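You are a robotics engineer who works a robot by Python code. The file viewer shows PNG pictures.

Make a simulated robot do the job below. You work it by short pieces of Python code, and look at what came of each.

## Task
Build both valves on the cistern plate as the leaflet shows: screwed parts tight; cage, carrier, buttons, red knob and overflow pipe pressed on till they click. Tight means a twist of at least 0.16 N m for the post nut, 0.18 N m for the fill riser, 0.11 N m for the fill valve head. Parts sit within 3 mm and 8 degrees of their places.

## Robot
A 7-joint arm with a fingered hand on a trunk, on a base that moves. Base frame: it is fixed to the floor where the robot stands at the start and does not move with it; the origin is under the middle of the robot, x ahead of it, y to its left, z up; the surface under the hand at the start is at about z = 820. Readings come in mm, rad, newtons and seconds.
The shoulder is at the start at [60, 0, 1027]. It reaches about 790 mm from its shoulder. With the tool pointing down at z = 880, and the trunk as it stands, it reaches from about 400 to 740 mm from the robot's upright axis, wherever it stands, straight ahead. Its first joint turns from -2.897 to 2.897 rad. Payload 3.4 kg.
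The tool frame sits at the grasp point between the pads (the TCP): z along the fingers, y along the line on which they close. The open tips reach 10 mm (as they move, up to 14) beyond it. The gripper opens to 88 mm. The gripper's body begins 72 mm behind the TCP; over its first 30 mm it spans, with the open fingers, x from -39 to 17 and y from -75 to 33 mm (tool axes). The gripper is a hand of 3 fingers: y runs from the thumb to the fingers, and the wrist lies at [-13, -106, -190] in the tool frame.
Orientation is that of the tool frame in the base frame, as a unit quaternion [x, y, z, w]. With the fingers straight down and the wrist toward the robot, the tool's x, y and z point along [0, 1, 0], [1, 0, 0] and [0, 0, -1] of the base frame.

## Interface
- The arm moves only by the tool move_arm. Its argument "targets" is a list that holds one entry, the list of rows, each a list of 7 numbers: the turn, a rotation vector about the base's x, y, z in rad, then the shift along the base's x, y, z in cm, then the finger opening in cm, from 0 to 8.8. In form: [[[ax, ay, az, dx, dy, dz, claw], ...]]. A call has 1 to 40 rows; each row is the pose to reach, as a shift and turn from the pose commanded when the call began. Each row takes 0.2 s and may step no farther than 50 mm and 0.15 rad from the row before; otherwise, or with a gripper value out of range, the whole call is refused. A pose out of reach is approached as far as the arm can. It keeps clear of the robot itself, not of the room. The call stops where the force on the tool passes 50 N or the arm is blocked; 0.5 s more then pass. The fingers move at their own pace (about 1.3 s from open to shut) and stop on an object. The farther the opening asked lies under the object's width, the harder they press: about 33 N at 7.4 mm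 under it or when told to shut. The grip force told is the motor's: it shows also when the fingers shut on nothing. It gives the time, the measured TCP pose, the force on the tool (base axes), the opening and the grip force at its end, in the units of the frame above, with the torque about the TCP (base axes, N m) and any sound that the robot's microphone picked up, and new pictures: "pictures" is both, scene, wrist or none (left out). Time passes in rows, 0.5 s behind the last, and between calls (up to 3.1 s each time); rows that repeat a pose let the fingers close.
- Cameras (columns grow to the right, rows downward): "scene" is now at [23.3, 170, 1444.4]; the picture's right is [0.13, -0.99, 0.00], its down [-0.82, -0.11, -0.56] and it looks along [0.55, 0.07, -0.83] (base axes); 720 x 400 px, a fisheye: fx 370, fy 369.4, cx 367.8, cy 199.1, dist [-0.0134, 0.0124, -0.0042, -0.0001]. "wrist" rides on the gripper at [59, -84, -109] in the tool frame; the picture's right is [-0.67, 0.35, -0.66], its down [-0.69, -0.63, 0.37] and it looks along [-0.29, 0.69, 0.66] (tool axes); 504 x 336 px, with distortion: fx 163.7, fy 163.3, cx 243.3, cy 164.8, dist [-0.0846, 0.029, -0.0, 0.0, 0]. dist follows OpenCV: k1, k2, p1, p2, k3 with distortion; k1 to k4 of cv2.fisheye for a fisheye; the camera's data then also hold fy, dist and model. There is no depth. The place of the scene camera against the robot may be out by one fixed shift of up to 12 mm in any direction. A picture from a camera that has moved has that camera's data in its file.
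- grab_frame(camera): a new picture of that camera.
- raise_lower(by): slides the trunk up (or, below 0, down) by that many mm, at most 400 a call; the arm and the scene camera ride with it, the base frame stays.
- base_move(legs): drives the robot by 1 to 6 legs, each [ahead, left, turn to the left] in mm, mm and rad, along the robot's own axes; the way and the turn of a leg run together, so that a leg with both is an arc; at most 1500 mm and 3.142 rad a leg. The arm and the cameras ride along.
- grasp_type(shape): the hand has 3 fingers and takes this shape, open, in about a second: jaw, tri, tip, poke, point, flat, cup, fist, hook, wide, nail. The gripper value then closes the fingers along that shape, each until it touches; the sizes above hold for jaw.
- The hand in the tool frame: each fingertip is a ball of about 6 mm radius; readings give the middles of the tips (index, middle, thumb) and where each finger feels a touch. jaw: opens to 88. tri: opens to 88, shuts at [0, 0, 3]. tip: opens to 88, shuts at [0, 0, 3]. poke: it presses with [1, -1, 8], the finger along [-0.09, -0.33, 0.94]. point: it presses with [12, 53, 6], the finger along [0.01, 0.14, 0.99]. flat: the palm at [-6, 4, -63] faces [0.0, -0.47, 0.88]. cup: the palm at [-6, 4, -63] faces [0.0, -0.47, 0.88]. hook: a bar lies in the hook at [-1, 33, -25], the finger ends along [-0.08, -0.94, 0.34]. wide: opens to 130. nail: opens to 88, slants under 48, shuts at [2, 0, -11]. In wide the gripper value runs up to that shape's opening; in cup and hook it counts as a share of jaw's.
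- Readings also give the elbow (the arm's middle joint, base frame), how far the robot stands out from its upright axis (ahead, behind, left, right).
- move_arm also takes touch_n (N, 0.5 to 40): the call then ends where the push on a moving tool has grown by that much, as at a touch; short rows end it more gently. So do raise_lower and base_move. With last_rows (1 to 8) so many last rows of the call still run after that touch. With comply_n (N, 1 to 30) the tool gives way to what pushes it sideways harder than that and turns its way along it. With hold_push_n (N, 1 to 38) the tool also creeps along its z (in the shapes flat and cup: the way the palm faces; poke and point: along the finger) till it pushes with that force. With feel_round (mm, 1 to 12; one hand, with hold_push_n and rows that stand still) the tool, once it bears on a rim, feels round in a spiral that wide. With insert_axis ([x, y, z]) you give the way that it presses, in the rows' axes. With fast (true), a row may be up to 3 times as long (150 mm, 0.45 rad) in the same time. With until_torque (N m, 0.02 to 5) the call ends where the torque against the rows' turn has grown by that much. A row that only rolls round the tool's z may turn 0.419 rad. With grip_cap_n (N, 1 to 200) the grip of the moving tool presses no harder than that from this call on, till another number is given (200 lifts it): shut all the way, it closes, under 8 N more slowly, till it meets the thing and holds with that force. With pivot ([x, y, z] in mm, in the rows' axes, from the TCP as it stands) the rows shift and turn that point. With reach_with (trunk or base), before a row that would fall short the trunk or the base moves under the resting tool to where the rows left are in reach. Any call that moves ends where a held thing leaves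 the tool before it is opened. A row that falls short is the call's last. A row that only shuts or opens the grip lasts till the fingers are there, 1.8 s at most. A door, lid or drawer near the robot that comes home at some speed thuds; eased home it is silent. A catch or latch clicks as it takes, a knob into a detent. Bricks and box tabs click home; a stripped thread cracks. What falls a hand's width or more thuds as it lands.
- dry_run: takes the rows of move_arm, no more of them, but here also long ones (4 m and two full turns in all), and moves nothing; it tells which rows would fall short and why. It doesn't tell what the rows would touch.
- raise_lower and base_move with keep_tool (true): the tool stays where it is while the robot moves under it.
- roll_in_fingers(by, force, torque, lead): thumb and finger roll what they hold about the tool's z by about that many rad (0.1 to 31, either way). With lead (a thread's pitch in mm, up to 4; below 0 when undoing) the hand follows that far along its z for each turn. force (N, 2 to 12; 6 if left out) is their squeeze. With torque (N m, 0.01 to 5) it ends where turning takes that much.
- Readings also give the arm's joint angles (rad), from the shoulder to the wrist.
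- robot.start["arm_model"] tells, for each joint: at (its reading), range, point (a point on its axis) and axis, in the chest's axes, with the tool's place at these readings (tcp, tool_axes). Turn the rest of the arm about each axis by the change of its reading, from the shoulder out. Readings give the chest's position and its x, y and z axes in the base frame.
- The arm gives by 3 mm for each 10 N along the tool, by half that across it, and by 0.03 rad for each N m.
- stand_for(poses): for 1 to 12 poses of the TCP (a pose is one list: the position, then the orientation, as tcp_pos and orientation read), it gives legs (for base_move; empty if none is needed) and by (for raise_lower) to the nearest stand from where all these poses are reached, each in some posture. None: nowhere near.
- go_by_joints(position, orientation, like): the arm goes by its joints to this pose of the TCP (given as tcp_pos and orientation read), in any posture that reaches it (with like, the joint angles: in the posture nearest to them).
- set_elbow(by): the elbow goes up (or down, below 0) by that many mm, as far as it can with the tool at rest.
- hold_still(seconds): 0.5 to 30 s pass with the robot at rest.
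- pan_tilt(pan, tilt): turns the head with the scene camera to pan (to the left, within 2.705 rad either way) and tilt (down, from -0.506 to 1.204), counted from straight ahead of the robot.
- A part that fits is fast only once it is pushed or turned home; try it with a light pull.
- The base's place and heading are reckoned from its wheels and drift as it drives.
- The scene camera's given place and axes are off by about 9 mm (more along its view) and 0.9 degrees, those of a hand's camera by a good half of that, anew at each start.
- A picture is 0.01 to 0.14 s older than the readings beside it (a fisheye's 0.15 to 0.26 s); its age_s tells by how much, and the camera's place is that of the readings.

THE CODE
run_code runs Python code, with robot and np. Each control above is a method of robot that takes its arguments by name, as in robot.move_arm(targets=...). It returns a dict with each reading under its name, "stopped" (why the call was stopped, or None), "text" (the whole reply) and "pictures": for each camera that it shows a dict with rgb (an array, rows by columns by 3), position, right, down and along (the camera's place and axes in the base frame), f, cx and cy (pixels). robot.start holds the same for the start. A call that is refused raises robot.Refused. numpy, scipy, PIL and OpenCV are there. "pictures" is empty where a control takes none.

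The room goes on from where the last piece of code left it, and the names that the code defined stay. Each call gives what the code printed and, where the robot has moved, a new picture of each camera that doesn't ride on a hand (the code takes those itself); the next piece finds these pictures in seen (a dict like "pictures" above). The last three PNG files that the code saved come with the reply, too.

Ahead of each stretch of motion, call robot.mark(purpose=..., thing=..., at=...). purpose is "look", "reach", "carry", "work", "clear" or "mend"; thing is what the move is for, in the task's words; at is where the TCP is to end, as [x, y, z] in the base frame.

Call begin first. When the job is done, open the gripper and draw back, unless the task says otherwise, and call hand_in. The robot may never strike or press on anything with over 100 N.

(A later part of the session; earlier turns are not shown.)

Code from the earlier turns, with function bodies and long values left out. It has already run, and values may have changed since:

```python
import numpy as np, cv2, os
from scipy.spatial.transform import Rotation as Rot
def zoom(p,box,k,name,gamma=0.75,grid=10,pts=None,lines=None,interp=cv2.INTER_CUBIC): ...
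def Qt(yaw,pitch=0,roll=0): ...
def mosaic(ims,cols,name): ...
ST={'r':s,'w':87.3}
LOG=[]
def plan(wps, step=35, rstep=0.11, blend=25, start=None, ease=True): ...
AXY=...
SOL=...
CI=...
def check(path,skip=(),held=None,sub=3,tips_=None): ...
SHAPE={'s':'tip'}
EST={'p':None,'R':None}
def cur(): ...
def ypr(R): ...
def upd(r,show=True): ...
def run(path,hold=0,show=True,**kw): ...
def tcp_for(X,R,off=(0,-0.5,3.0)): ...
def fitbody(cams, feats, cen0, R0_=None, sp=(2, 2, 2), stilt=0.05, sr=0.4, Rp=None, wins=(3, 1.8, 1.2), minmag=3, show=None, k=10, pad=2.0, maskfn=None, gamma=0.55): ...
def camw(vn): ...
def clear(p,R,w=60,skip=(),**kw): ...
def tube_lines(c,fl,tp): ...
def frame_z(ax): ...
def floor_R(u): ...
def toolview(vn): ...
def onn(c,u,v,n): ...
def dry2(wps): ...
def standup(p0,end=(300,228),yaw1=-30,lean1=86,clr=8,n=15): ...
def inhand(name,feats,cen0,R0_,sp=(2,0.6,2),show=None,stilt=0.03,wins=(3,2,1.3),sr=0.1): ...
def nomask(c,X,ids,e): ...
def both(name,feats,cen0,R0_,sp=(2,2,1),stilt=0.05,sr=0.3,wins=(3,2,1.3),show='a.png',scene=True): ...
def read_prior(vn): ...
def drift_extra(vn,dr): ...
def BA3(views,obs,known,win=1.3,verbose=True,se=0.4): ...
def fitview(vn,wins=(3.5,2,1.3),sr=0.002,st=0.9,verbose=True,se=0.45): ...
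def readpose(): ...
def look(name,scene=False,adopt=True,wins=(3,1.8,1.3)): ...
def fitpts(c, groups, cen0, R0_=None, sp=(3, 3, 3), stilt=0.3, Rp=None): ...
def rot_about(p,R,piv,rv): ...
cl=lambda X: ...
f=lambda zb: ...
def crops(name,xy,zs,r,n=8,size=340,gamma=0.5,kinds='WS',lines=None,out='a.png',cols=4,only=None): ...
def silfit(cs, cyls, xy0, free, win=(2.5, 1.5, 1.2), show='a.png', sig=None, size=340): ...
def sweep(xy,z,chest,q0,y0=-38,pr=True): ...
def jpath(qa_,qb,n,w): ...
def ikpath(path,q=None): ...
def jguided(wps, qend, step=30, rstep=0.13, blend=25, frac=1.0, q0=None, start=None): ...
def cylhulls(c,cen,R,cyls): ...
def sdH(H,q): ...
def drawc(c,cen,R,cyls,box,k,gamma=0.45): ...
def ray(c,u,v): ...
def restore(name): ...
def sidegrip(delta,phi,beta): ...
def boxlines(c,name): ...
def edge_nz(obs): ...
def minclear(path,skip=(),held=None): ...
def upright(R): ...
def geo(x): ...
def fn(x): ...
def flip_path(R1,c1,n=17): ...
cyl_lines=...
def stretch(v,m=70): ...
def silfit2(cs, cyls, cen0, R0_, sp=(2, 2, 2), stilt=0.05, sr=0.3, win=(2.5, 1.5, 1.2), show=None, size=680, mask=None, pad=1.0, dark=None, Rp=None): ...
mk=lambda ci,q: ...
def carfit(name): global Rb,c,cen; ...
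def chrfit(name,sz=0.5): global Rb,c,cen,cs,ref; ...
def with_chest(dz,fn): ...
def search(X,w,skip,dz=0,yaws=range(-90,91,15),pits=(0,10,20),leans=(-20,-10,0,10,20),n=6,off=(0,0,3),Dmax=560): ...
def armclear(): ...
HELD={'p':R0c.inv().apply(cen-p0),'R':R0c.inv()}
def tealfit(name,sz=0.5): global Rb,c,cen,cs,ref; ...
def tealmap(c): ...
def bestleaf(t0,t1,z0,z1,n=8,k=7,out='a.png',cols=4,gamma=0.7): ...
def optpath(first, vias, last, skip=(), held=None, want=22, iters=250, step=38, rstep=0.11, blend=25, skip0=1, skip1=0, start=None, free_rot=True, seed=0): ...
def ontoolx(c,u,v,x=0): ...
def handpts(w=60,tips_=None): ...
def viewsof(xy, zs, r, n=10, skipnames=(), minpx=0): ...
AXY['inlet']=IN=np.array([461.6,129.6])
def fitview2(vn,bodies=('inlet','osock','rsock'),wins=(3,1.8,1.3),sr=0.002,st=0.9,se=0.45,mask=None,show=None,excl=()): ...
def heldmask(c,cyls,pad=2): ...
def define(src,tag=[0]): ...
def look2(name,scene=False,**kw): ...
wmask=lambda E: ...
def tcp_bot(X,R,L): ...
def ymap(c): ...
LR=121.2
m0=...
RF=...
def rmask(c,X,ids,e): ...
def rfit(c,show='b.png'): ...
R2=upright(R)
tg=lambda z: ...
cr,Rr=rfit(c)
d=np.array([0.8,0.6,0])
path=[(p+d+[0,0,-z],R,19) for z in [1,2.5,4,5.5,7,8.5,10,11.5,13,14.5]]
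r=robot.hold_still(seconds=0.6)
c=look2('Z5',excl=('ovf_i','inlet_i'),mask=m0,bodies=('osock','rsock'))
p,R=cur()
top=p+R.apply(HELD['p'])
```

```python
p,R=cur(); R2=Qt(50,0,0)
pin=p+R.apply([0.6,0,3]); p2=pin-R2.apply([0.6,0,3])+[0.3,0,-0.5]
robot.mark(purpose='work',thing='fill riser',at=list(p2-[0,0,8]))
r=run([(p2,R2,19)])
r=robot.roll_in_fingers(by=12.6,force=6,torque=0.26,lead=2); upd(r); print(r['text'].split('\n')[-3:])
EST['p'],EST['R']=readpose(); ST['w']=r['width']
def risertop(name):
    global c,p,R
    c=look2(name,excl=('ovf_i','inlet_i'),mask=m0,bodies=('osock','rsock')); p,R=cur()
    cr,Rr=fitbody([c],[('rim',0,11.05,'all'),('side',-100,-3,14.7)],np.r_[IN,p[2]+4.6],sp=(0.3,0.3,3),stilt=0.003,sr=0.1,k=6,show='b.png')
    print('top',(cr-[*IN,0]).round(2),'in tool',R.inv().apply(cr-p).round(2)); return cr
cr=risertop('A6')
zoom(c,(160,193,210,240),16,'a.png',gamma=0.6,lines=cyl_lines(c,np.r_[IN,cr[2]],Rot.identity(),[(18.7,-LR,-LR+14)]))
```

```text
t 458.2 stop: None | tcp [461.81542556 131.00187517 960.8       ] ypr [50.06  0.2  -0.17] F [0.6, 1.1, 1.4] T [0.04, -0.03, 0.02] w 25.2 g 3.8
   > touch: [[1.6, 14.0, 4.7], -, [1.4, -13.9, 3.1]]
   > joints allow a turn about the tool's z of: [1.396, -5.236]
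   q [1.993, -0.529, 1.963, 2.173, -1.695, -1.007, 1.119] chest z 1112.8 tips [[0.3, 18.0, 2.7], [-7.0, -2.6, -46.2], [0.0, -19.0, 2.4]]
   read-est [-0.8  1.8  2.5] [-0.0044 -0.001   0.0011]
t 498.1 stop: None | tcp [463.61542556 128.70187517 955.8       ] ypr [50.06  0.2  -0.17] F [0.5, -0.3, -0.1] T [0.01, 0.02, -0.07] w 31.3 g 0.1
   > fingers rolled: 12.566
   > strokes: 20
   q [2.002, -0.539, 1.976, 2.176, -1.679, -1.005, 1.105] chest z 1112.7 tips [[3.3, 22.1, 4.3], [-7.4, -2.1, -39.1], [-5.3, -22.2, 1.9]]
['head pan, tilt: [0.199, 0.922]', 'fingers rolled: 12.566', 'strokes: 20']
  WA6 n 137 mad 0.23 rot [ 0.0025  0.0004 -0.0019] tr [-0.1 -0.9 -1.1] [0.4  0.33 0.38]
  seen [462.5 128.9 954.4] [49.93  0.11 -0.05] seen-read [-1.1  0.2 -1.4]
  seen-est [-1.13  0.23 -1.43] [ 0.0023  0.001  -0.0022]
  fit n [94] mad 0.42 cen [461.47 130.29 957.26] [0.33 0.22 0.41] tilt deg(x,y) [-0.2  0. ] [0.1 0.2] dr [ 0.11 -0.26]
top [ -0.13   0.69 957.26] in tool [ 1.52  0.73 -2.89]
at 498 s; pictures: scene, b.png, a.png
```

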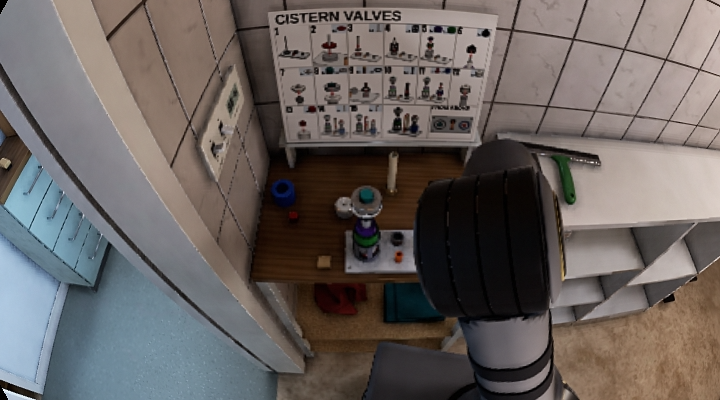

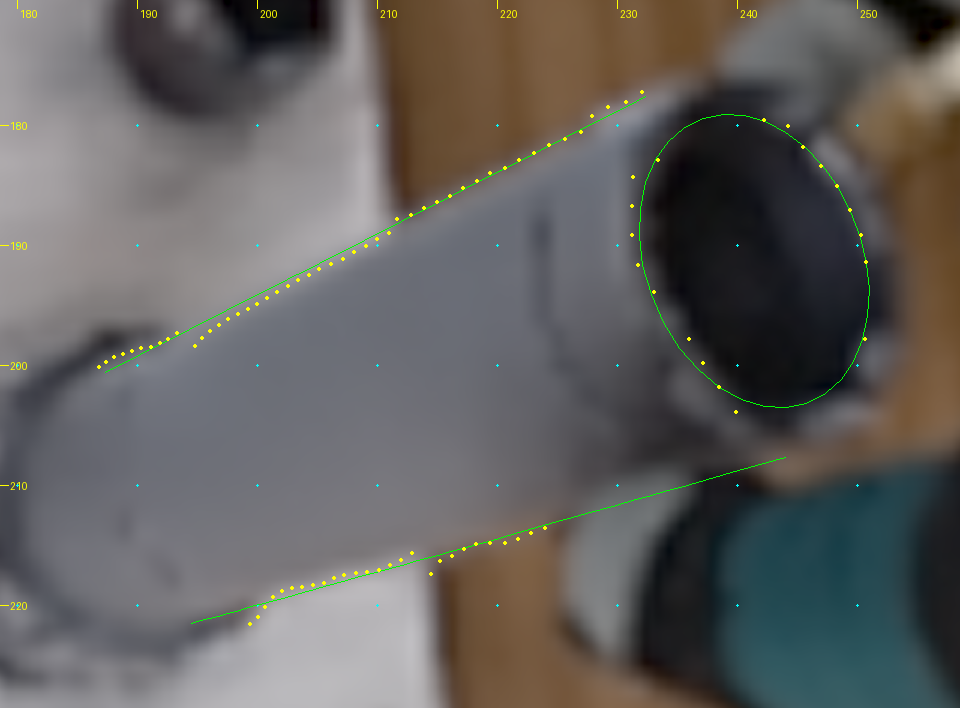

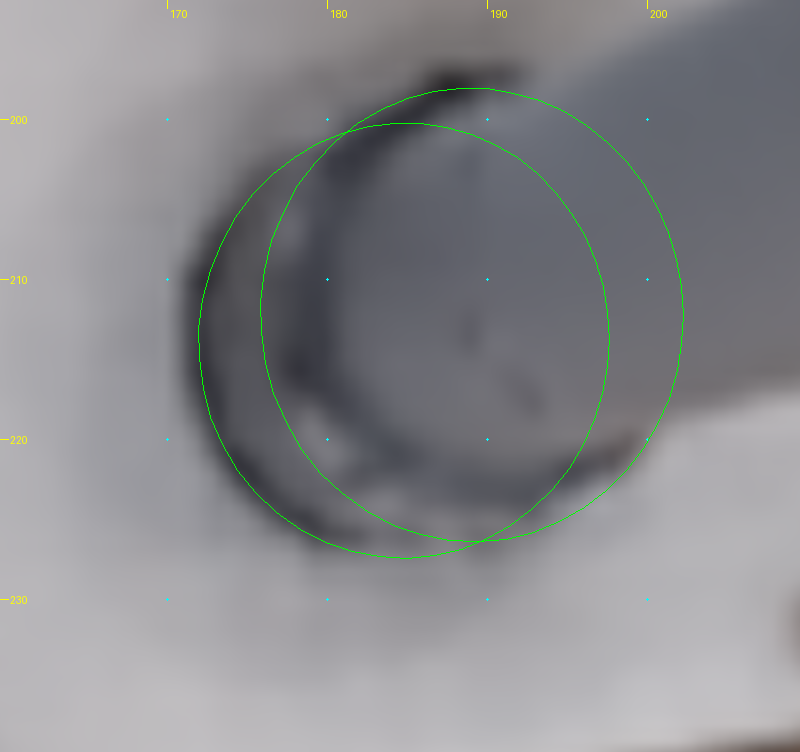

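```python
r=robot.roll_in_fingers(by=9.4,force=6,torque=0.26,lead=2.5); upd(r)
EST['p'],EST['R']=readpose(); ST['w']=r['width']
cr=risertop('B6')
zoom(c,(160,193,210,240),16,'a.png',gamma=0.6,lines=cyl_lines(c,np.r_[IN,cr[2]],Rot.identity(),[(18.7,-LR,-LR+14)]))
```

```text
t 552.2 stop: it turns too hard, or the strokes slip, at about 0.20 N m | tcp [474.31542556 131.30187517 953.6       ] ypr [69.79  0.19 -0.59] F [-0.3, 0.0, 0.2] T [-0.01, 0.0, -0.04] w 46.0 g 0.1
   > fingers rolled: 2.356
   > strokes: 4
   > stopped: it turns too hard, or the strokes slip, at about 0.20 N m
   q [2.147, -0.709, 2.026, 1.976, -1.738, -1.297, 0.909] chest z 1112.4 tips [[0.2, 28.6, 2.9], [-7.1, -3.0, -40.2], [0.1, -29.9, 1.8]]
  WB6 n 112 mad 0.22 rot [ 0.001  -0.0006 -0.0017] tr [ 0.2 -2.3  0.7] [0.42 0.37 0.59]
  seen [474.4 129.2 955.1] [69.7   0.13 -0.6 ] seen-read [ 0.1 -2.1  1.5]
  seen-est [ 0.05 -2.08  1.51] [ 0.001  -0.0004 -0.0015]
  fit n [117] mad 0.25 cen [461.49 129.83 958.78] [0.21 0.28 0.4 ] tilt deg(x,y) [ 0.  -0.1] [0.1 0.1] dr [-0.01 -0.08]
top [ -0.11   0.23 958.78] in tool [12.81 -1.11 -3.8 ]
at 552 s; pictures: scene, b.png, a.png
```

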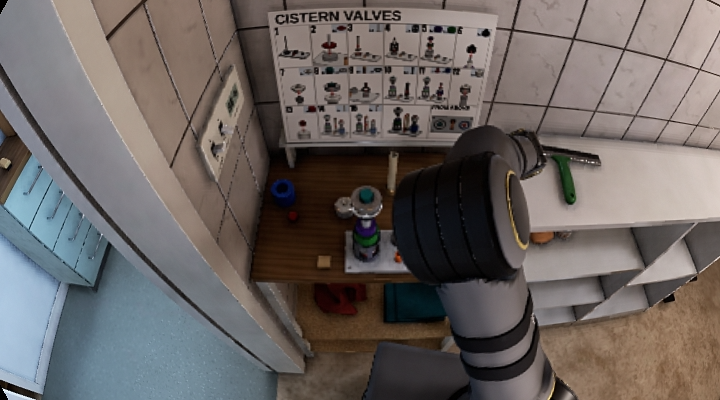

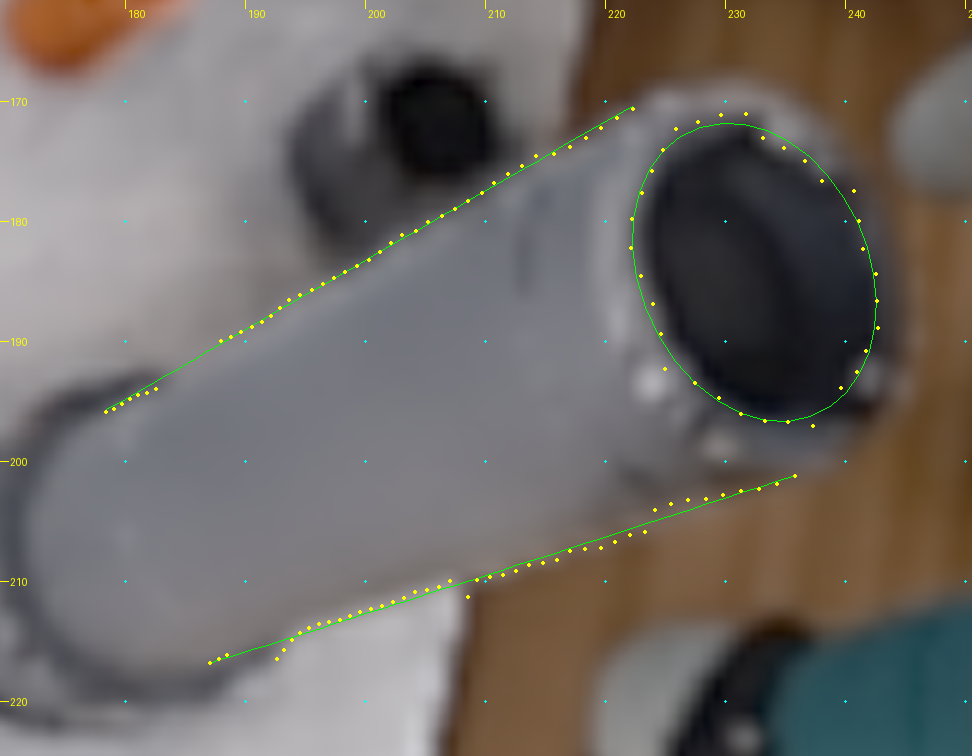

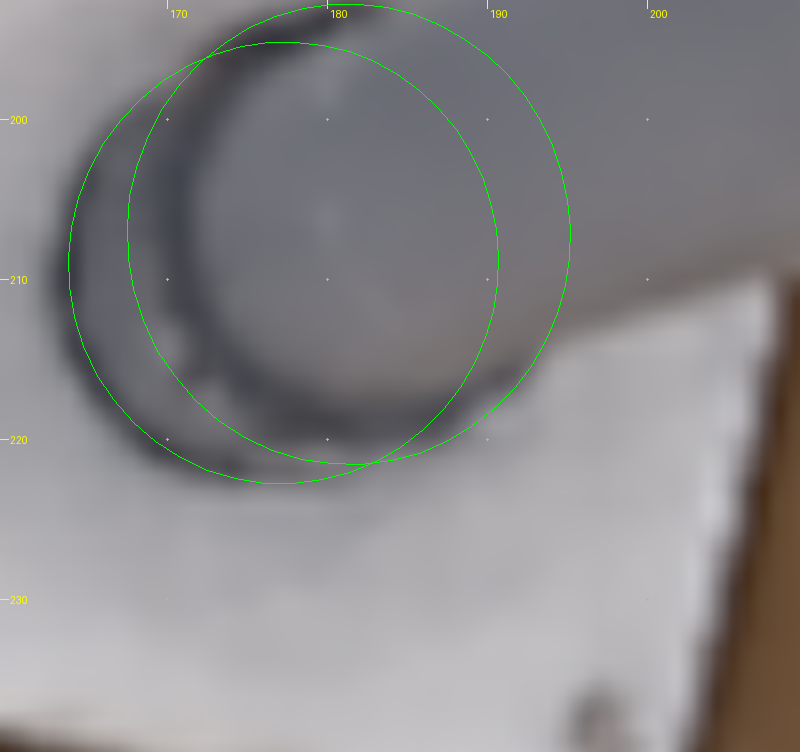

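```python
AXY['riser2']=IN.copy(); SOL['riser2']=[(14.7,835,958.3),(19,835,850)]; ZR=957.8
p,R=cur(); R2=Qt(68,0,0)
G=tcp_for(np.r_[IN+[0,0.2],ZR-9],R2,(-2,0,2.5))
robot.mark(purpose='reach',thing='fill riser',at=list(G))
r=robot.grasp_type(shape='jaw'); upd(r); SHAPE['s']='jaw'; ST['w']=88
r=run([(p*0.5+G*0.5,R2,66),(G,R2,44)],hold=2)
cr=risertop('C6')
```

```text
t 553.1 stop: None | tcp [474.31542556 131.20187517 953.7       ] ypr [69.9   0.19 -0.59] F [0.3, 1.1, -0.2] T [0.0, -0.02, 0.01] w 77.4 g 0.1
   q [2.147, -0.709, 2.028, 1.976, -1.738, -1.299, 0.909] chest z 1112.4 tips [[4.8, 47.9, 2.4], [-8.4, 44.8, 4.3], [-0.2, -49.0, 1.5]]
t 554.5 stop: None | tcp [458.71542556 132.30187517 951.2       ] ypr [68.29 -0.11  0.12] F [0.1, 0.3, 0.9] T [-0.01, -0.01, 0.0] w 44.4 g 0.0
   > mean force: [-0.33, -0.21, -0.15]
   > joints allow a turn about the tool's z of: [1.222, -4.887]
   q [2.101, -0.677, 2.005, 2.049, -1.73, -1.272, 0.904] chest z 1112.4 tips [[5.2, 27.9, 3.2], [-9.3, 28.9, 3.1], [0.3, -29.4, 1.8]]
   read-est [-0.9  2.2 -0.1] [0.0022 0.0018 0.0051]
  WC6 n 108 mad 0.21 rot [-0.0001 -0.0002 -0.002 ] tr [ 0.4 -2.7  0.6] [0.43 0.38 0.6 ]
  seen [458.7 129.  952.5] [68.13 -0.11  0.13] seen-read [ 0.  -3.3  1.3]
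  seen-est [-0.9  -1.1   1.18] [0.0023 0.002  0.0023]
  fit n [82] mad 0.15 cen [461.6  129.64 958.7 ] [0.2  0.22 0.31] tilt deg(x,y) [ 0.  -0.1] [0.1 0.1] dr [-0.01 -0.  ]
top [ -0.     0.04 958.7 ] in tool [-2.72  1.07 -6.23]
at 555 s; pictures: scene, b.png
```

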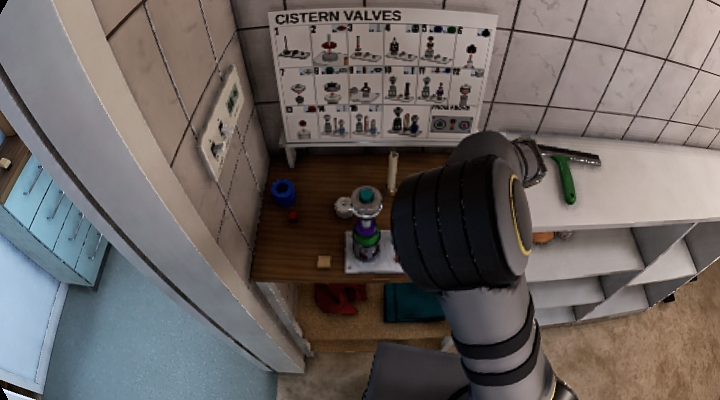

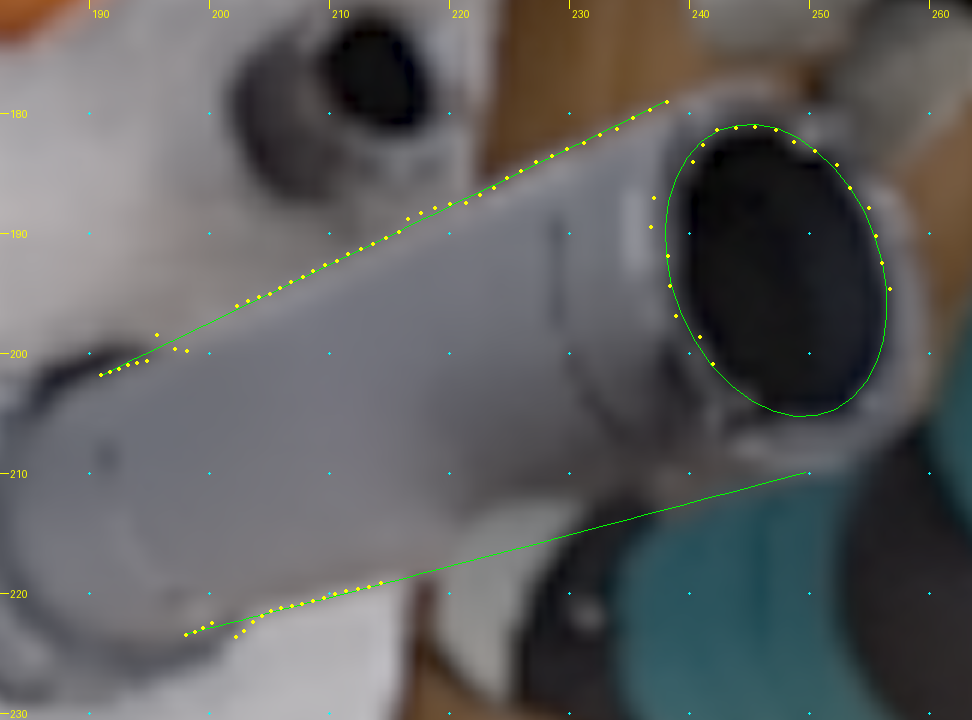

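```python
p,R=cur(); p=p+R.apply([-0.6,0.9,0])
r=run([(p,R,30),(p,R,19)],hold=2,grip_cap_n=22)
ax=np.r_[IN,p[2]]
robot.mark(purpose='work',thing='fill riser',at=list(p))
p,R=cur(); path=[(*rot_about(p,R,ax,[0,0,-a]),19) for a in np.arange(1,19)*0.05]
print(check(path,skip=('riser2',)))
r=run(path,until_torque=0.27)
Ts=[r['wrist_torque']]
for i in range(2):
    r=robot.hold_still(seconds=0.5); upd(r,False); Ts.append(r['wrist_torque'])
print(Ts,r['mean force'] if 'mean force' in r else '',r['touch'])
```

```text
t 556.6 stop: None | tcp [459.11542556 131.50187517 951.3       ] ypr [68.29  0.12  0.11] F [-1.2, -1.9, -0.3] T [-0.01, 0.03, 0.03] w 21.6 g 10.5
   > mean force: [-1.0, -2.4, 0.14]
   > touch: [[3.4, 13.4, 1.6], [-7.6, 11.3, 3.1], [-0.2, -15.1, 2.2]]
   > joints allow a turn about the tool's z of: [1.222, -4.887]
   q [2.101, -0.682, 2.009, 2.044, -1.728, -1.271, 0.908] chest z 1112.4 tips [[4.9, 15.1, 3.2], [-8.8, 15.9, 2.3], [0.2, -19.2, 2.4]]
   read-est [-0.3  1.7 -1.2] [-0.0041  0.0001  0.0028]
rows 18 D 285 357 [('carrier2', (66.2, 0)), ('chrome2', (69.4, 0)), ('nut2', (76.6, 0)), ('yellow2', (76.9, 0)), ('purple2', (83.5, 0))] | every row is in reach
(66.2, True)
t 562.9 stop: None | tcp [457.81542556 136.60187517 952.1       ] ypr [17.35  0.07  0.36] F [-6.8, 5.3, -0.4] T [0.04, -0.02, 0.12] w 21.1 g 10.5
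   > touch: [[3.4, 9.5, 2.6], [-7.9, 13.2, 2.8], [-0.2, -13.6, 2.1]]
   > joints allow a turn about the tool's z of: [0.349, -5.76]
   q [1.604, -0.534, 1.758, 2.358, -1.447, -0.627, 1.506] chest z 1112.3 tips [[5.8, 12.5, 3.7], [-9.9, 17.4, 2.5], [-1.4, -18.0, 2.0]]
   read-est [-2.6  5.2 -0.4] [0.0018 0.0047 0.0137]
[[0.04, -0.02, 0.12], [0.0, 0.0, 0.12], [0.01, -0.02, 0.09]] [-4.09, 4.74, 0.02] [[4.5, 10.0, 3.1], [-7.3, 13.6, 3.5], [-1.4, -15.0, 1.8]]
at 564 s; pictures: scene
```

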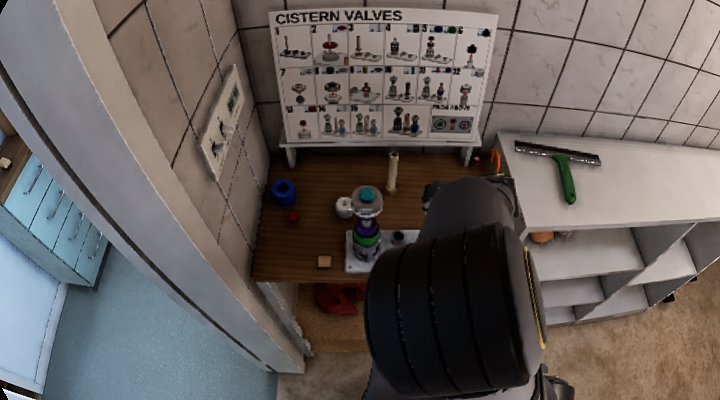

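```python
cr=risertop('D6')
print(ST['r']['touch'],ST['r']['fingertips'])
mosaic([zoom(camw(v),(165,165,265,235),7,None,gamma=0.6) for v in ('WC6','WD6')],2,'a.png')
```

```text
WD6 n 151 mad 0.22 rot [ 0.0009  0.0019 -0.001 ] tr [-0.2 -0.6  0.3] [0.38 0.28 0.3 ]
  seen [458.5 135.7 951.7] [17.12  0.16  0.46] seen-read [-0.2 -0.4  0.1]
  seen-est [-1.96  4.28 -0.82] [0.0026 0.0069 0.0097]
  fit n [81] mad 0.31 cen [461.9  130.17 958.69] [0.48 0.13 0.5 ] tilt deg(x,y) [-0.1  0. ] [0.1 0.2] dr [-0.07 -0.19]
top [  0.3    0.57 958.69] in tool [-6.43  0.2  -7.08]
[[4.5, 10.0, 3.1], [-7.3, 13.6, 3.5], [-1.4, -15.0, 1.8]] [[5.8, 12.5, 3.7], [-7.5, 17.5, 3.0], [0.2, -19.7, 1.8]]
at 564 s; pictures: b.png, a.png
```

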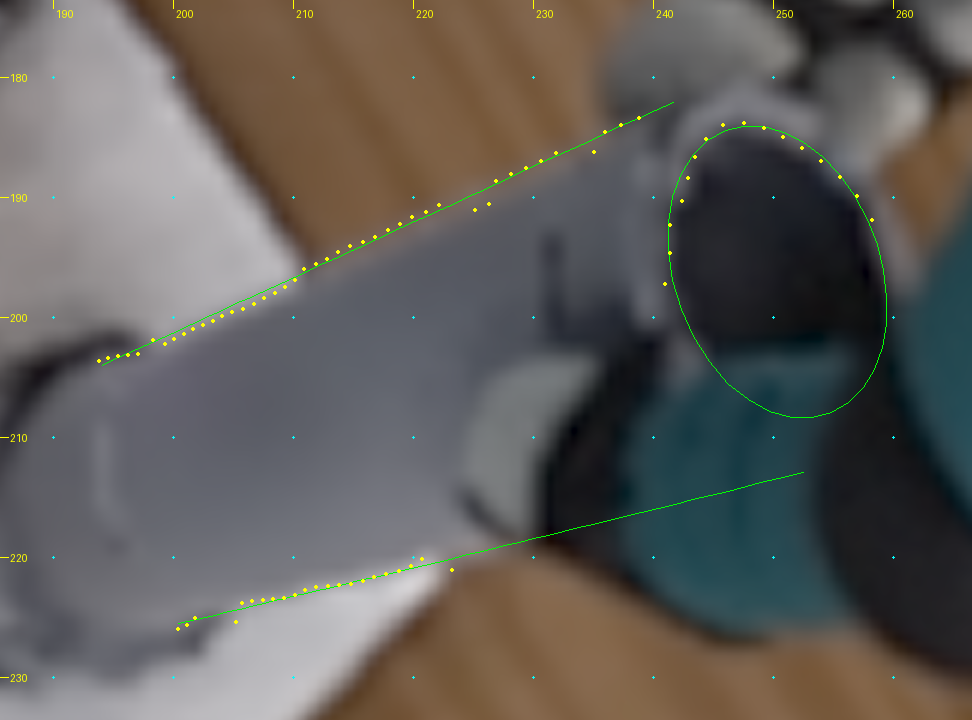

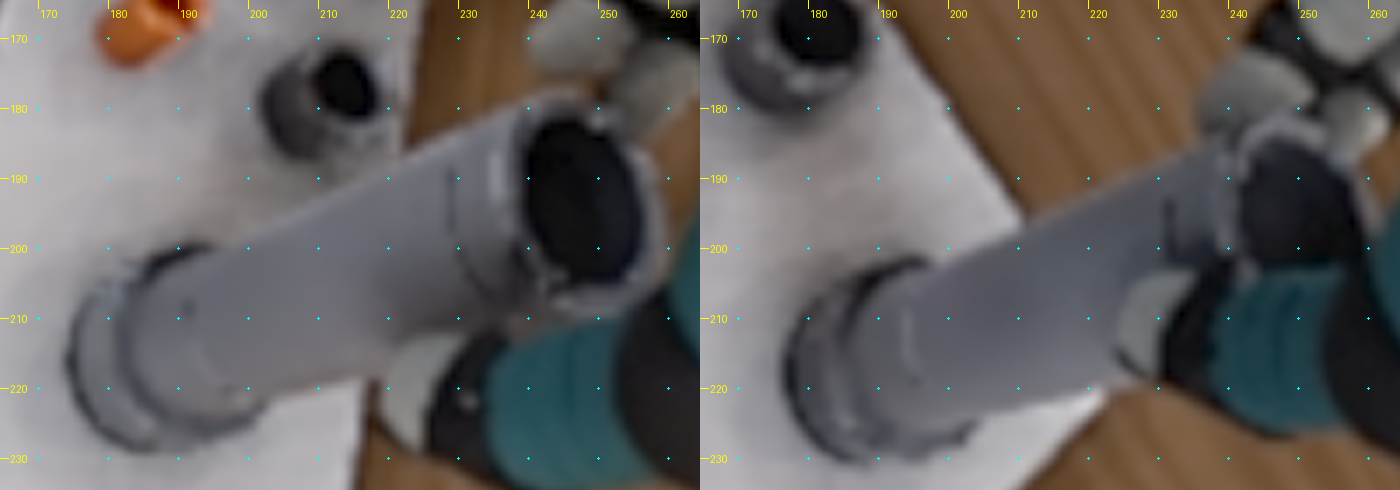

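```python
p,R=cur(); R2=Qt(55,0,0)
G=tcp_for(np.r_[IN+[0.1,0.3],958.6-9.5],R2,(-2,0,2.5))
robot.mark(purpose='mend',thing='fill riser',at=list(G))
# the command stands 4 mm from the pushed hand: take it as the start
EST['p']=p-np.array([-1.96,4.28,-0.8])
p0=EST['p'].copy()
path=[(p0+(p-p0)*0.5,R,42)]+plan([(G,R2,42)],rstep=0.14,start=(p0+(p-p0)*0.5,R),ease=False)
path=[(a,b,42) for a,b,_ in path]
r=run(path,hold=1)
cr=risertop('E6')
```

```text
t 565.8 stop: None | tcp [460.21542556 133.10187517 950.3       ] ypr [54.76  0.13 -0.49] F [0.7, -0.9, 0.1] T [0.03, -0.01, 0.01] w 41.7 g 0.0
   > joints allow a turn about the tool's z of: [1.047, -5.061]
   q [1.991, -0.618, 1.951, 2.157, -1.641, -1.101, 1.033] chest z 1113.0 tips [[4.4, 26.0, 2.6], [-9.0, 27.0, 2.9], [0.3, -28.8, 2.4]]
   read-est [ 0.4  2.4 -1.3] [-0.0055 -0.0071 -0.0042]
  WE6 n 135 mad 0.23 rot [ 0.0035 -0.0005 -0.0027] tr [ 0.  -1.3 -1.3] [0.39 0.35 0.38]
  seen [460.  132.2 949. ] [54.54 -0.06 -0.41] seen-read [-0.2 -0.9 -1.3]
  seen-est [ 0.18  1.58 -2.56] [-0.0017 -0.0069 -0.008 ]
  fit n [84] mad 0.4 cen [461.47 130.87 956.46] [0.34 0.28 0.43] tilt deg(x,y) [-0.9  0. ] [0.2 0.4] dr [ 0.25 -0.41]
top [ -0.13   1.27 956.46] in tool [-1.91 -0.69 -7.41]
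at 566 s; pictures: scene, b.png
```

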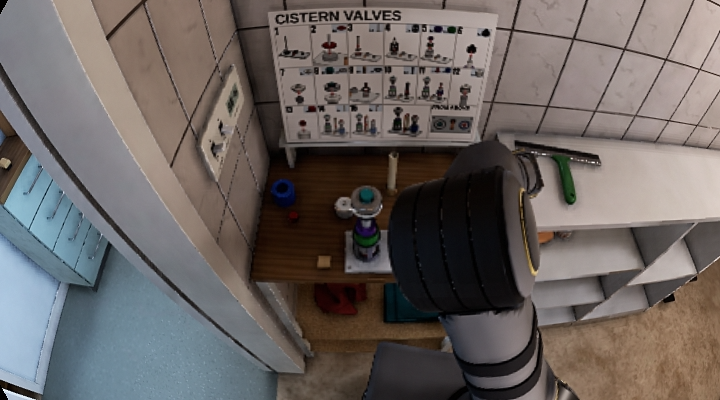

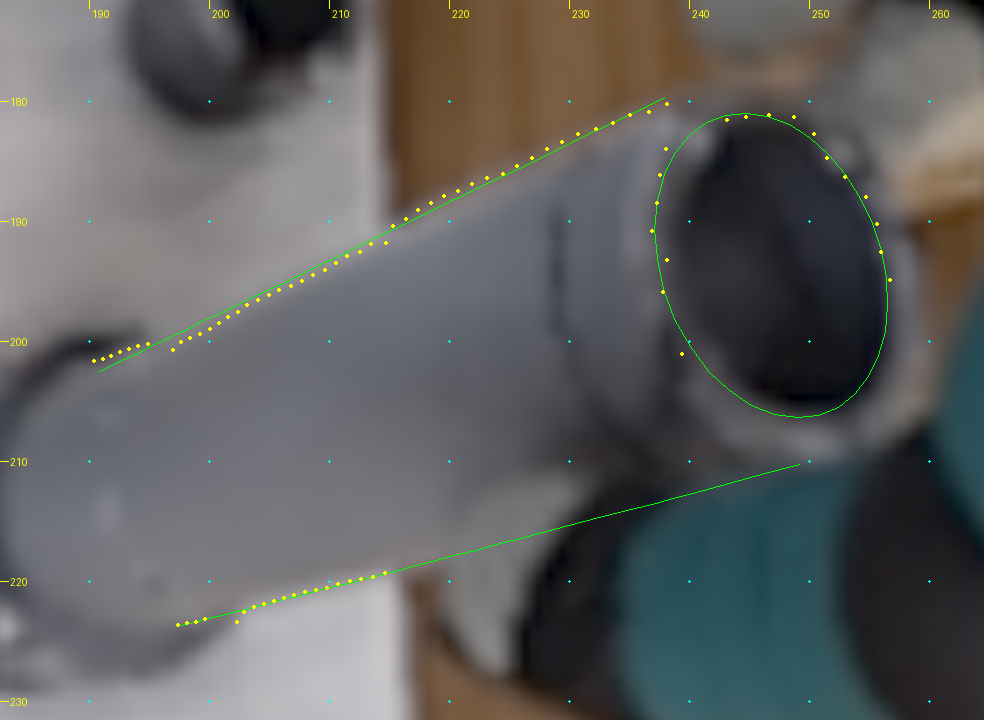

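```python
p,R=cur()
r=run([(p,R,8)],hold=2,grip_cap_n=28)
ax=p+R.apply([-2,-0.3,0])
robot.mark(purpose='work',thing='fill riser',at=list(p))
path=[(*rot_about(p,R,ax,[0,0,-a]),8) for a in np.arange(1,13)*0.05]
r=run(path,until_torque=0.26)
Ts=[r['wrist_torque']]
for i in range(2):
    r=robot.hold_still(seconds=0.5); upd(r,False); Ts.append(r['wrist_torque'])
print(Ts,r['mean force'] if 'mean force' in r else '',r['touch'])
```

```text
t 567.4 stop: None | tcp [460.01542556 132.50187517 949.5       ] ypr [54.76  0.16 -0.38] F [-3.4, -3.0, -0.4] T [0.0, 0.03, -0.02] w 19.8 g 28.2
   > mean force: [-1.49, -1.36, 0.1]
   > touch: [[5.0, 12.6, 3.5], [-7.7, 12.3, 2.1], [0.8, -15.3, 2.0]]
   > joints allow a turn about the tool's z of: [1.047, -5.061]
   q [1.993, -0.618, 1.95, 2.161, -1.642, -1.101, 1.031] chest z 1113.0 tips [[5.3, 15.0, 2.7], [-9.6, 15.1, 2.8], [1.1, -17.6, 1.8]]
   read-est [-0.   0.3  0.5] [-0.0034  0.0018  0.0037]
t 569.5 stop: stopped in row 8: the torque grew by the amount asked; the commanded pose is now the measured one | tcp [456.61542556 134.50187517 950.        ] ypr [37.95  0.07 -0.15] F [-3.1, -0.6, 0.9] T [-0.01, 0.03, 0.26] w 19.2 g 28.0
   > touch: [[1.1, 12.4, 1.8], [-8.8, 12.4, 2.1], [-4.6, -14.5, 2.2]]
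   > joints allow a turn about the tool's z of: [0.698, -5.411]
   > stopped in row 8: the torque grew by the amount asked; the commanded pose is now the measured one
   q [1.817, -0.567, 1.857, 2.276, -1.531, -0.894, 1.215] chest z 1113.1 tips [[1.9, 14.3, 2.5], [-9.5, 15.9, 2.7], [-4.8, -18.4, 0.9]]
[[-0.01, 0.03, 0.26], [-0.01, 0.04, 0.3], [0.01, 0.02, 0.32]] [-2.37, -0.58, 0.18] [[1.3, 11.8, 1.6], [-9.3, 12.6, 1.6], [-3.2, -15.6, 3.0]]
at 570 s; pictures: scene
```

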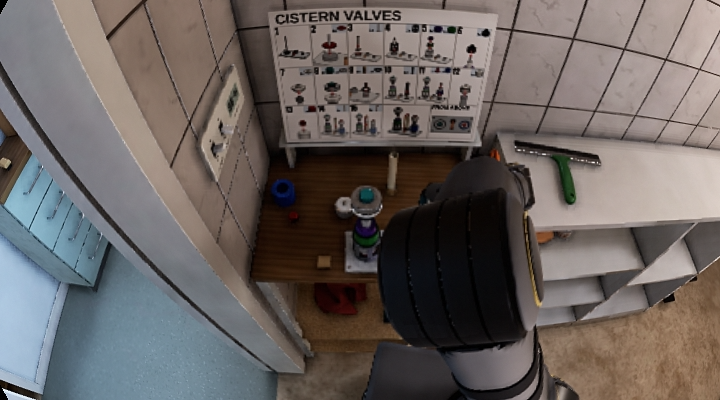

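```python
vb=viewsof(AXY['blue'],(821,859),27,8,('blue','ftube')); print(vb)
crops('xx',AXY['blue'],(818,862),30,n=8,size=340,cols=4,gamma=0.5,out='a.png',only=vb)
BF=[('rim',0,15,'all'),('rim',0,26.6,'far'),('side',-36,-3,26.9),('rim',-38.7,26.8,'near')]
cb,Rb=fitbody([camw(v) for v in vb[:5]],BF,[533.5,479.8,858.7],sp=(1.5,1.5,1),stilt=0.0005,sr=0.6,show='b.png',k=4)
SHAPE['s']='tip'
res=search(np.r_[AXY['blue'],849],68,('blue',),yaws=range(-15,61,15),pits=(0,),leans=(10,20,25,30),n=14)
for lean in (15,20,25,30):
    print(lean,[ (z,clear(tcp_for(np.r_[IN,z],Qt(10,0,lean),(-0.2,-0.6,3)),Qt(10,0,lean),52,top=2)[0]) for z in (879,890,900)])
SHAPE['s']='jaw'
```

```text
['WZ2', 'WA5', 'WZ4', 'WY2', 'WR2', 'WB3', 'WY4', 'WO2']
  fit n [143, 108, 105, 145, 143] mad 0.3 cen [533.28 479.85 858.88] [0.04 0.03 0.05] tilt deg(x,y) [ 0. -0.] [0.1 0. ] dr [ 0.24  0.14  0.03 -0.06]
   (16.7, 0, 0, 25, [('chrome2', 16.7), ('ledge', 20.0), ('knob', 20.8)], 515)
   (11.4, 15, 0, 20, [('ledge', 11.4), ('chrome2', 13.1), ('knob', 15.3)], 529)
   (10.8, -15, 0, 30, [('wallL', 10.8), ('knob', 28.5), ('chrome2', 29.7)], 507)
   (10.8, 0, 0, 20, [('wallL', 10.8), ('ledge', 19.5), ('knob', 20.8)], 522)
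   (10.4, 15, 0, 10, [('ledge', 10.4), ('wallL', 12.9), ('knob', 15.4)], 537)
   (3.2, 30, 0, 10, [('ledge', 3.2), ('knob', 14.5), ('leaf0', 15.2)], 544)
   (2.9, 30, 0, 20, [('teal2', 2.9), ('ledge', 4.4), ('chrome2', 5.2)], 546)
   (2.4, 0, 0, 30, [('chrome2', 2.4), ('teal2', 8.9), ('carrier2', 9.8)], 509)
   (2.3, 15, 0, 25, [('chrome2', 2.3), ('teal2', 2.9), ('carrier2', 11.0)], 526)
   (-0.7, -15, 0, 25, [('wallL', -0.7), ('knob', 29.0), ('ledge', 29.1)], 516)
   (-1.3, 45, 0, 10, [('ledge', -1.3), ('teal2', 9.1), ('leaf0', 11.8)], 559)
   (-6.1, 30, 0, 25, [('teal2', -6.1), ('chrome2', -2.9), ('ledge', 5.3)], 548)
   (-9.5, 15, 0, 30, [('teal2', -9.5), ('chrome2', -9.4), ('carrier2', -0.1)], 525)
   (-12.0, -15, 0, 20, [('wallL', -12.0), ('ledge', 26.8), ('knob', 29.3)], 527)
15 [(879, [('riser2', -6.7), ('yellow2', 21.6)]), (890, [('riser2', -6.7), ('yellow2', 27.9)]), (900, [('riser2', -6.7), ('yellow2', 35.4)])]
20 [(879, [('riser2', -2.6), ('yellow2', 21.6)]), (890, [('riser2', -2.6), ('yellow2', 27.9)]), (900, [('riser2', -2.6), ('yellow2', 35.3)])]
25 [(879, [('riser2', 1.5), ('yellow2', 21.6)]), (890, [('riser2', 1.5), ('yellow2', 27.9)]), (900, [('riser2', 1.5), ('yellow2', 35.3)])]
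30 [(879, [('riser2', 4.5), ('yellow2', 21.6)]), (890, [('riser2', 4.5), ('yellow2', 27.9)]), (900, [('riser2', 4.5), ('yellow2', 35.3)])]
at 570 s; pictures: a.png, b.png
```

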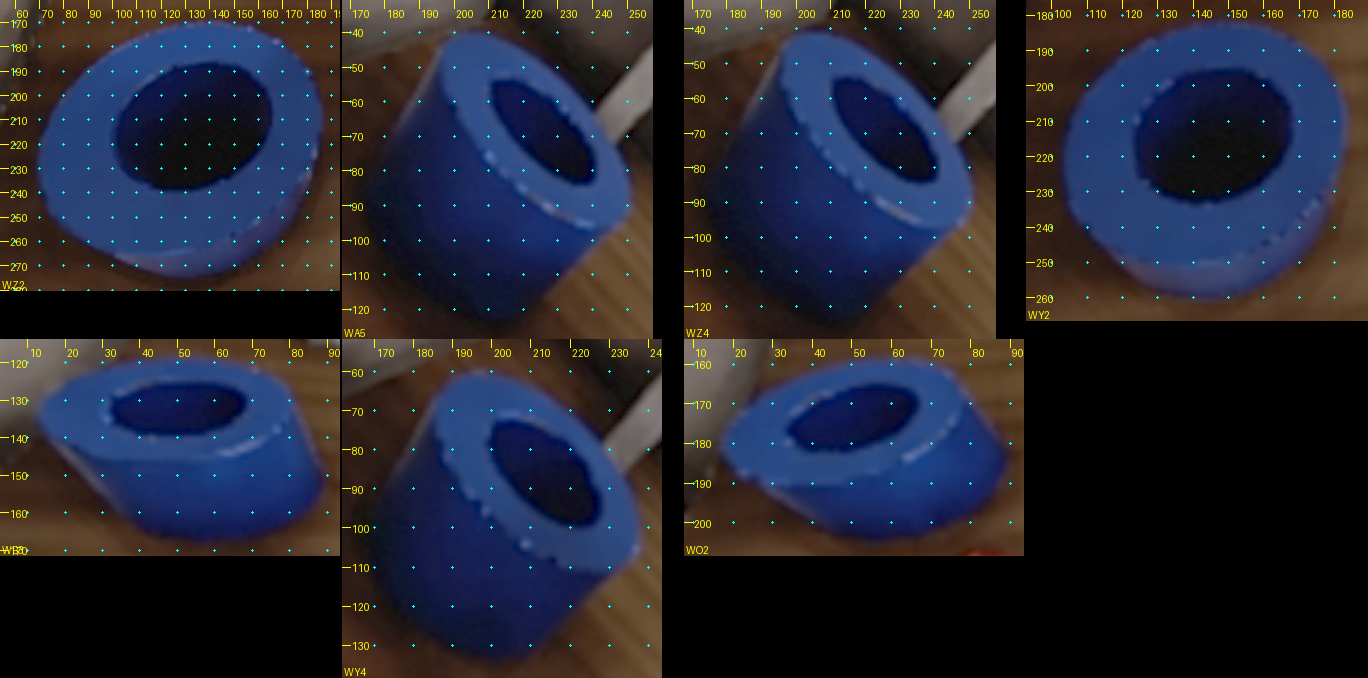

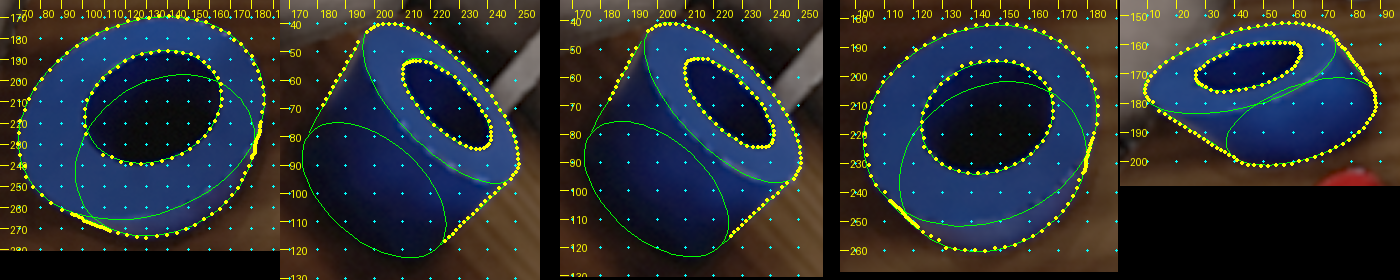

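```python
AXY['blue']=np.array([533.3,479.85]); SOL['blue']=[(26.9,820,859)]; CI['blue_i']=['blue',858.9,15.2]
for lean in (20,23,25,27,30):
    print(lean,[ (z,clear(tcp_for(np.r_[IN,z],Qt(10,0,lean),(-2,0,3)),Qt(10,0,lean),52,top=1)[0]) for z in (879,885,890,895,900,910,925)])
res=search(np.r_[AXY['blue'],849],68,('blue',),yaws=range(-12,13,4),pits=(0,5),leans=(23,25,27,29),n=12,off=(-2,0,3))
for r_ in LOG:
    if r_.get('clock',0)<300 and r_.get('shape')=='jaw' and r_.get('touch') and r_['width']>30 and r_['grasp_force']>3: print(r_['clock'],r_['tcp_pos'],ypr(Rot.from_quat(r_['orientation'])),r_['width'],r_['grasp_force'],r_['touch'])
```

```text
20 [(879, [('riser2', -3.7)]), (885, [('riser2', -3.7)]), (890, [('riser2', -3.7)]), (895, [('riser2', -3.7)]), (900, [('riser2', -3.7)]), (910, [('riser2', -1.7)]), (925, [('riser2', 6.9)])]
23 [(879, [('riser2', -1.3)]), (885, [('riser2', -1.3)]), (890, [('riser2', -1.3)]), (895, [('riser2', -1.3)]), (900, [('riser2', -1.3)]), (910, [('riser2', -0.1)]), (925, [('riser2', 7.4)])]
25 [(879, [('riser2', 0.3)]), (885, [('riser2', 0.3)]), (890, [('riser2', 0.3)]), (895, [('riser2', 0.3)]), (900, [('riser2', 0.3)]), (910, [('riser2', 1.2)]), (925, [('riser2', 7.8)])]
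27 [(879, [('riser2', 2.0)]), (885, [('riser2', 2.0)]), (890, [('riser2', 2.0)]), (895, [('riser2', 2.0)]), (900, [('riser2', 2.0)]), (910, [('riser2', 2.5)]), (925, [('riser2', 8.3)])]
30 [(879, [('riser2', 4.4)]), (885, [('riser2', 4.4)]), (890, [('riser2', 4.4)]), (895, [('riser2', 4.4)]), (900, [('riser2', 4.4)]), (910, [('riser2', 4.6)]), (925, [('riser2', 9.1)])]
   (18.9, -4, 0, 27, [('chrome2', 18.9), ('wallL', 19.1), ('ledge', 22.7)], 512)
   (18.4, 0, 0, 25, [('chrome2', 18.4), ('ledge', 20.0), ('wallL', 20.7)], 516)
   (18.3, -4, 5, 27, [('wallL', 18.3), ('chrome2', 18.5), ('knob', 22.8)], 503)
   (17.9, 4, 0, 23, [('ledge', 17.9), ('chrome2', 18.5), ('knob', 20.5)], 520)
   (17.6, -8, 0, 29, [('wallL', 17.6), ('chrome2', 20.3), ('carrier2', 25.6)], 509)
   (16.2, 0, 5, 25, [('chrome2', 16.2), ('wallL', 20.7), ('knob', 20.9)], 506)
   (16.0, -8, 5, 29, [('wallL', 16.0), ('chrome2', 21.6), ('knob', 24.8)], 501)
   (16.0, 0, 0, 23, [('wallL', 16.0), ('ledge', 19.8), ('knob', 22.5)], 519)
   (16.0, 0, 5, 23, [('wallL', 16.0), ('knob', 20.9), ('chrome2', 22.0)], 509)
   (14.8, 4, 5, 23, [('chrome2', 14.8), ('knob', 18.8), ('carrier2', 20.8)], 509)
   (14.4, -4, 0, 25, [('wallL', 14.4), ('ledge', 22.2), ('chrome2', 24.3)], 515)
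   (14.0, 8, 0, 23, [('chrome2', 14.0), ('ledge', 16.1), ('teal2', 17.3)], 522)
159.4 [554.6, 190.9, 840.6] [-45.11  -0.32  27.96] 41.0 6.5 [[4.7, 20.5, 2.1], [-9.3, 19.8, 3.6], [0.1, -25.8, 2.0]]
162.3 [430.7, 253.9, 1013.1] [-45.25  -0.27  27.7 ] 40.4 5.7 [[5.3, 20.2, 3.1], [-8.3, 19.5, 3.5], [-0.8, -25.8, 2.6]]
164.7 [432.8, 255.0, 984.7] [-45.32  -0.08  27.11] 40.5 6.1 [[5.1, 20.2, 3.4], [-8.6, 20.0, 4.5], [-0.3, -26.3, 2.7]]
169.4 [430.8, 253.7, 913.8] [-45.08  -0.18  26.96] 40.5 5.8 [[5.2, 20.4, 3.6], [-9.0, 19.7, 3.8], [0.7, -26.0, 3.5]]
175.9 [565.4, 407.1, 835.0] [-37.74  -0.3   22.38] 33.1 6.0 [[4.9, 18.2, 3.1], [-6.1, 17.3, 3.0], [0.0, -18.1, 2.0]]
179.9 [430.1, 255.0, 981.4] [-37.76  -0.36  22.47] 33.0 5.7 [[4.4, 18.0, 3.5], [-7.0, 17.5, 3.3], [0.5, -18.9, 2.6]]
183.5 [430.3, 257.4, 934.5] [-37.68  -3.41  23.33] 30.4 6.0 [[5.1, 17.0, 3.1], [-7.4, 16.1, 3.7], [0.0, -18.7, 2.7]]
at 570 s; pictures: none, as the robot has not moved
```

```python
Rb_=Qt(-6,0,28); Xb=np.r_[AXY['blue'],858.9]; OFFJ=(-2,0,3)
G=tcp_for(Xb-[0,0,9],Rb_,OFFJ); print(clear(G,Rb_,68,skip=('blue',),top=5))
pre=G+[0,0,30]
p,R=cur(); ST['w']=44
path=optpath([(p+[0,0,26],R,44)],[([520,215,985],(15,0,10),60),([535,370,960],(-4,0,24),68)],[(pre+[-1,-8,12],Rb_,70),(pre,Rb_,70)],want=18,step=38,skip0=1,skip1=1,iters=260)
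ST['w']=8
path=[(p,R,44),(p+[0,0,1],R,44)]+path
print(check(path,skip=('riser2',))); print([clear(*a,top=1)[0][0] for a in path])
```

```text
([('wallL', 18.3), ('chrome2', 19.9), ('table', 20.5), ('ledge', 23.9), ('carrier2', 25.7)], 510)
  vias [[528.0, 219.0, 1048.0, 22.0, -3.0, 19.0], [501.0, 386.0, 959.0, -6.0, -0.0, 28.0]] min clear 17.9 len 619
rows 17 D 306 505 [('ledge', (17.2, 15)), ('blue', (17.6, 16)), ('wallL', (18.3, 16)), ('carrier2', (18.8, 9)), ('chrome2', (19.6, 9))] | every row is in reach
(17.2, True)
[('riser2', 6.4), ('riser2', 6.4), ('riser2', 7.7), ('riser2', 23.6), ('riser2', 41.4), ('riser2', 65.1), ('chrome2', 58.9), ('chrome2', 41.4), ('chrome2', 21.0), ('carrier2', 22.1), ('carrier2', 37.9), ('teal2', 26.1), ('chrome2', 21.1), ('teal2', 30.2), ('ledge', 22.1), ('ledge', 17.2), ('blue', 17.6)]
at 570 s; pictures: scene
```

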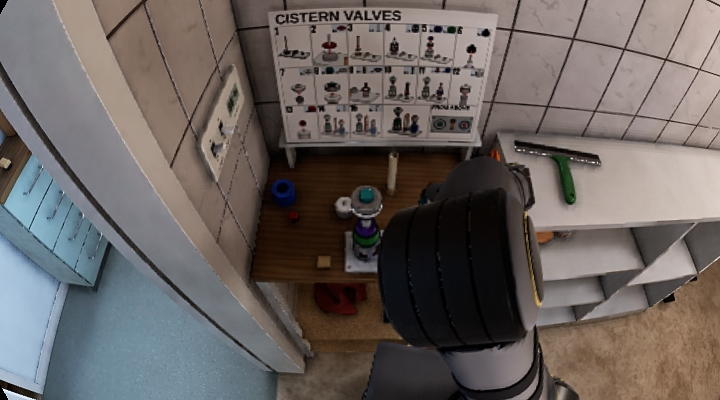

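```python
robot.mark(purpose='clear',thing='fill riser',at=list(p))
r=run([(p,R,44)],hold=0)
robot.mark(purpose='reach',thing='blue float',at=list(G))
r=run(path[2:]); print(armclear())
c=look2('F6',bodies=('osock',),excl=('blue_i','blue_o'),scene=True); p,R=cur()
BF=[('rim',0,15.25,'all'),('rim',0,26.75,'far'),('side',-36,-3,26.9),('rim',-38.8,26.75,'near')]
cb,Rb=fitbody([c],BF,Xb,sp=(1.5,1.5,0.3),stilt=0.002,sr=0.2,show='b.png',k=6)
zoom(c,(0,0,504,336),2,'a.png',gamma=0.6,grid=0)
```

```text
t 571.8 stop: None | tcp [458.81542556 134.40187517 949.8       ] ypr [37.58  0.11 -0.04] F [0.6, -0.3, 1.0] T [0.01, 0.01, -0.02] w 43.6 g 0.0
   > mean force: [-0.47, -0.37, 0.34]
   > joints allow a turn about the tool's z of: [0.698, -5.411]
   q [1.815, -0.569, 1.857, 2.276, -1.527, -0.89, 1.218] chest z 1113.0 tips [[4.1, 28.0, 2.7], [-10.2, 27.9, 3.7], [-0.4, -28.4, 1.5]]
   read-est [ 2.2 -0.1 -0.2] [ 0.0007  0.0019 -0.0063]
t 575.6 stop: None | tcp [534.71542556 477.20187517 881.5       ] ypr [-6.3  -0.   28.11] F [0.1, 1.3, -1.0] T [-0.01, 0.03, 0.0] w 67.1 g 0.1
   > joints allow a turn about the tool's z of: [0.0, 0.0]
   q [1.826, -1.229, 2.297, 1.255, -1.543, -0.367, 3.023] chest z 1113.1 tips [[4.6, 42.0, 2.2], [-8.1, 39.9, 3.4], [-0.5, -41.4, 2.2]]
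   read-est [ 1.5 -3.  -2. ] [ 0.0019  0.0002 -0.0052]
(array([ 186.8,  237. , 1179.4]), [('chrome2', np.float64(40.8)), ('carrier2', np.float64(46.2))])
  WF6 n 55 mad 0.17 rot [ 0.0001 -0.0006 -0.0018] tr [1.1 0.6 0.3] [0.34 0.3  0.4 ]
  seen [535.9 478.1 881.7] [-6.45 -0.03 28.07] seen-read [1.2 0.9 0.2]
  seen-est [ 2.65 -2.11 -1.83] [ 0.0013 -0.0003 -0.0079]
  fit n [72] mad 0.32 cen [533.7  479.95 859.24] [0.31 0.16 0.5 ] tilt deg(x,y) [-0.  0.] [0.1 0.1] dr [-0.01  0.32  0.28  0.22]
at 576 s; pictures: scene, b.png, a.png
```

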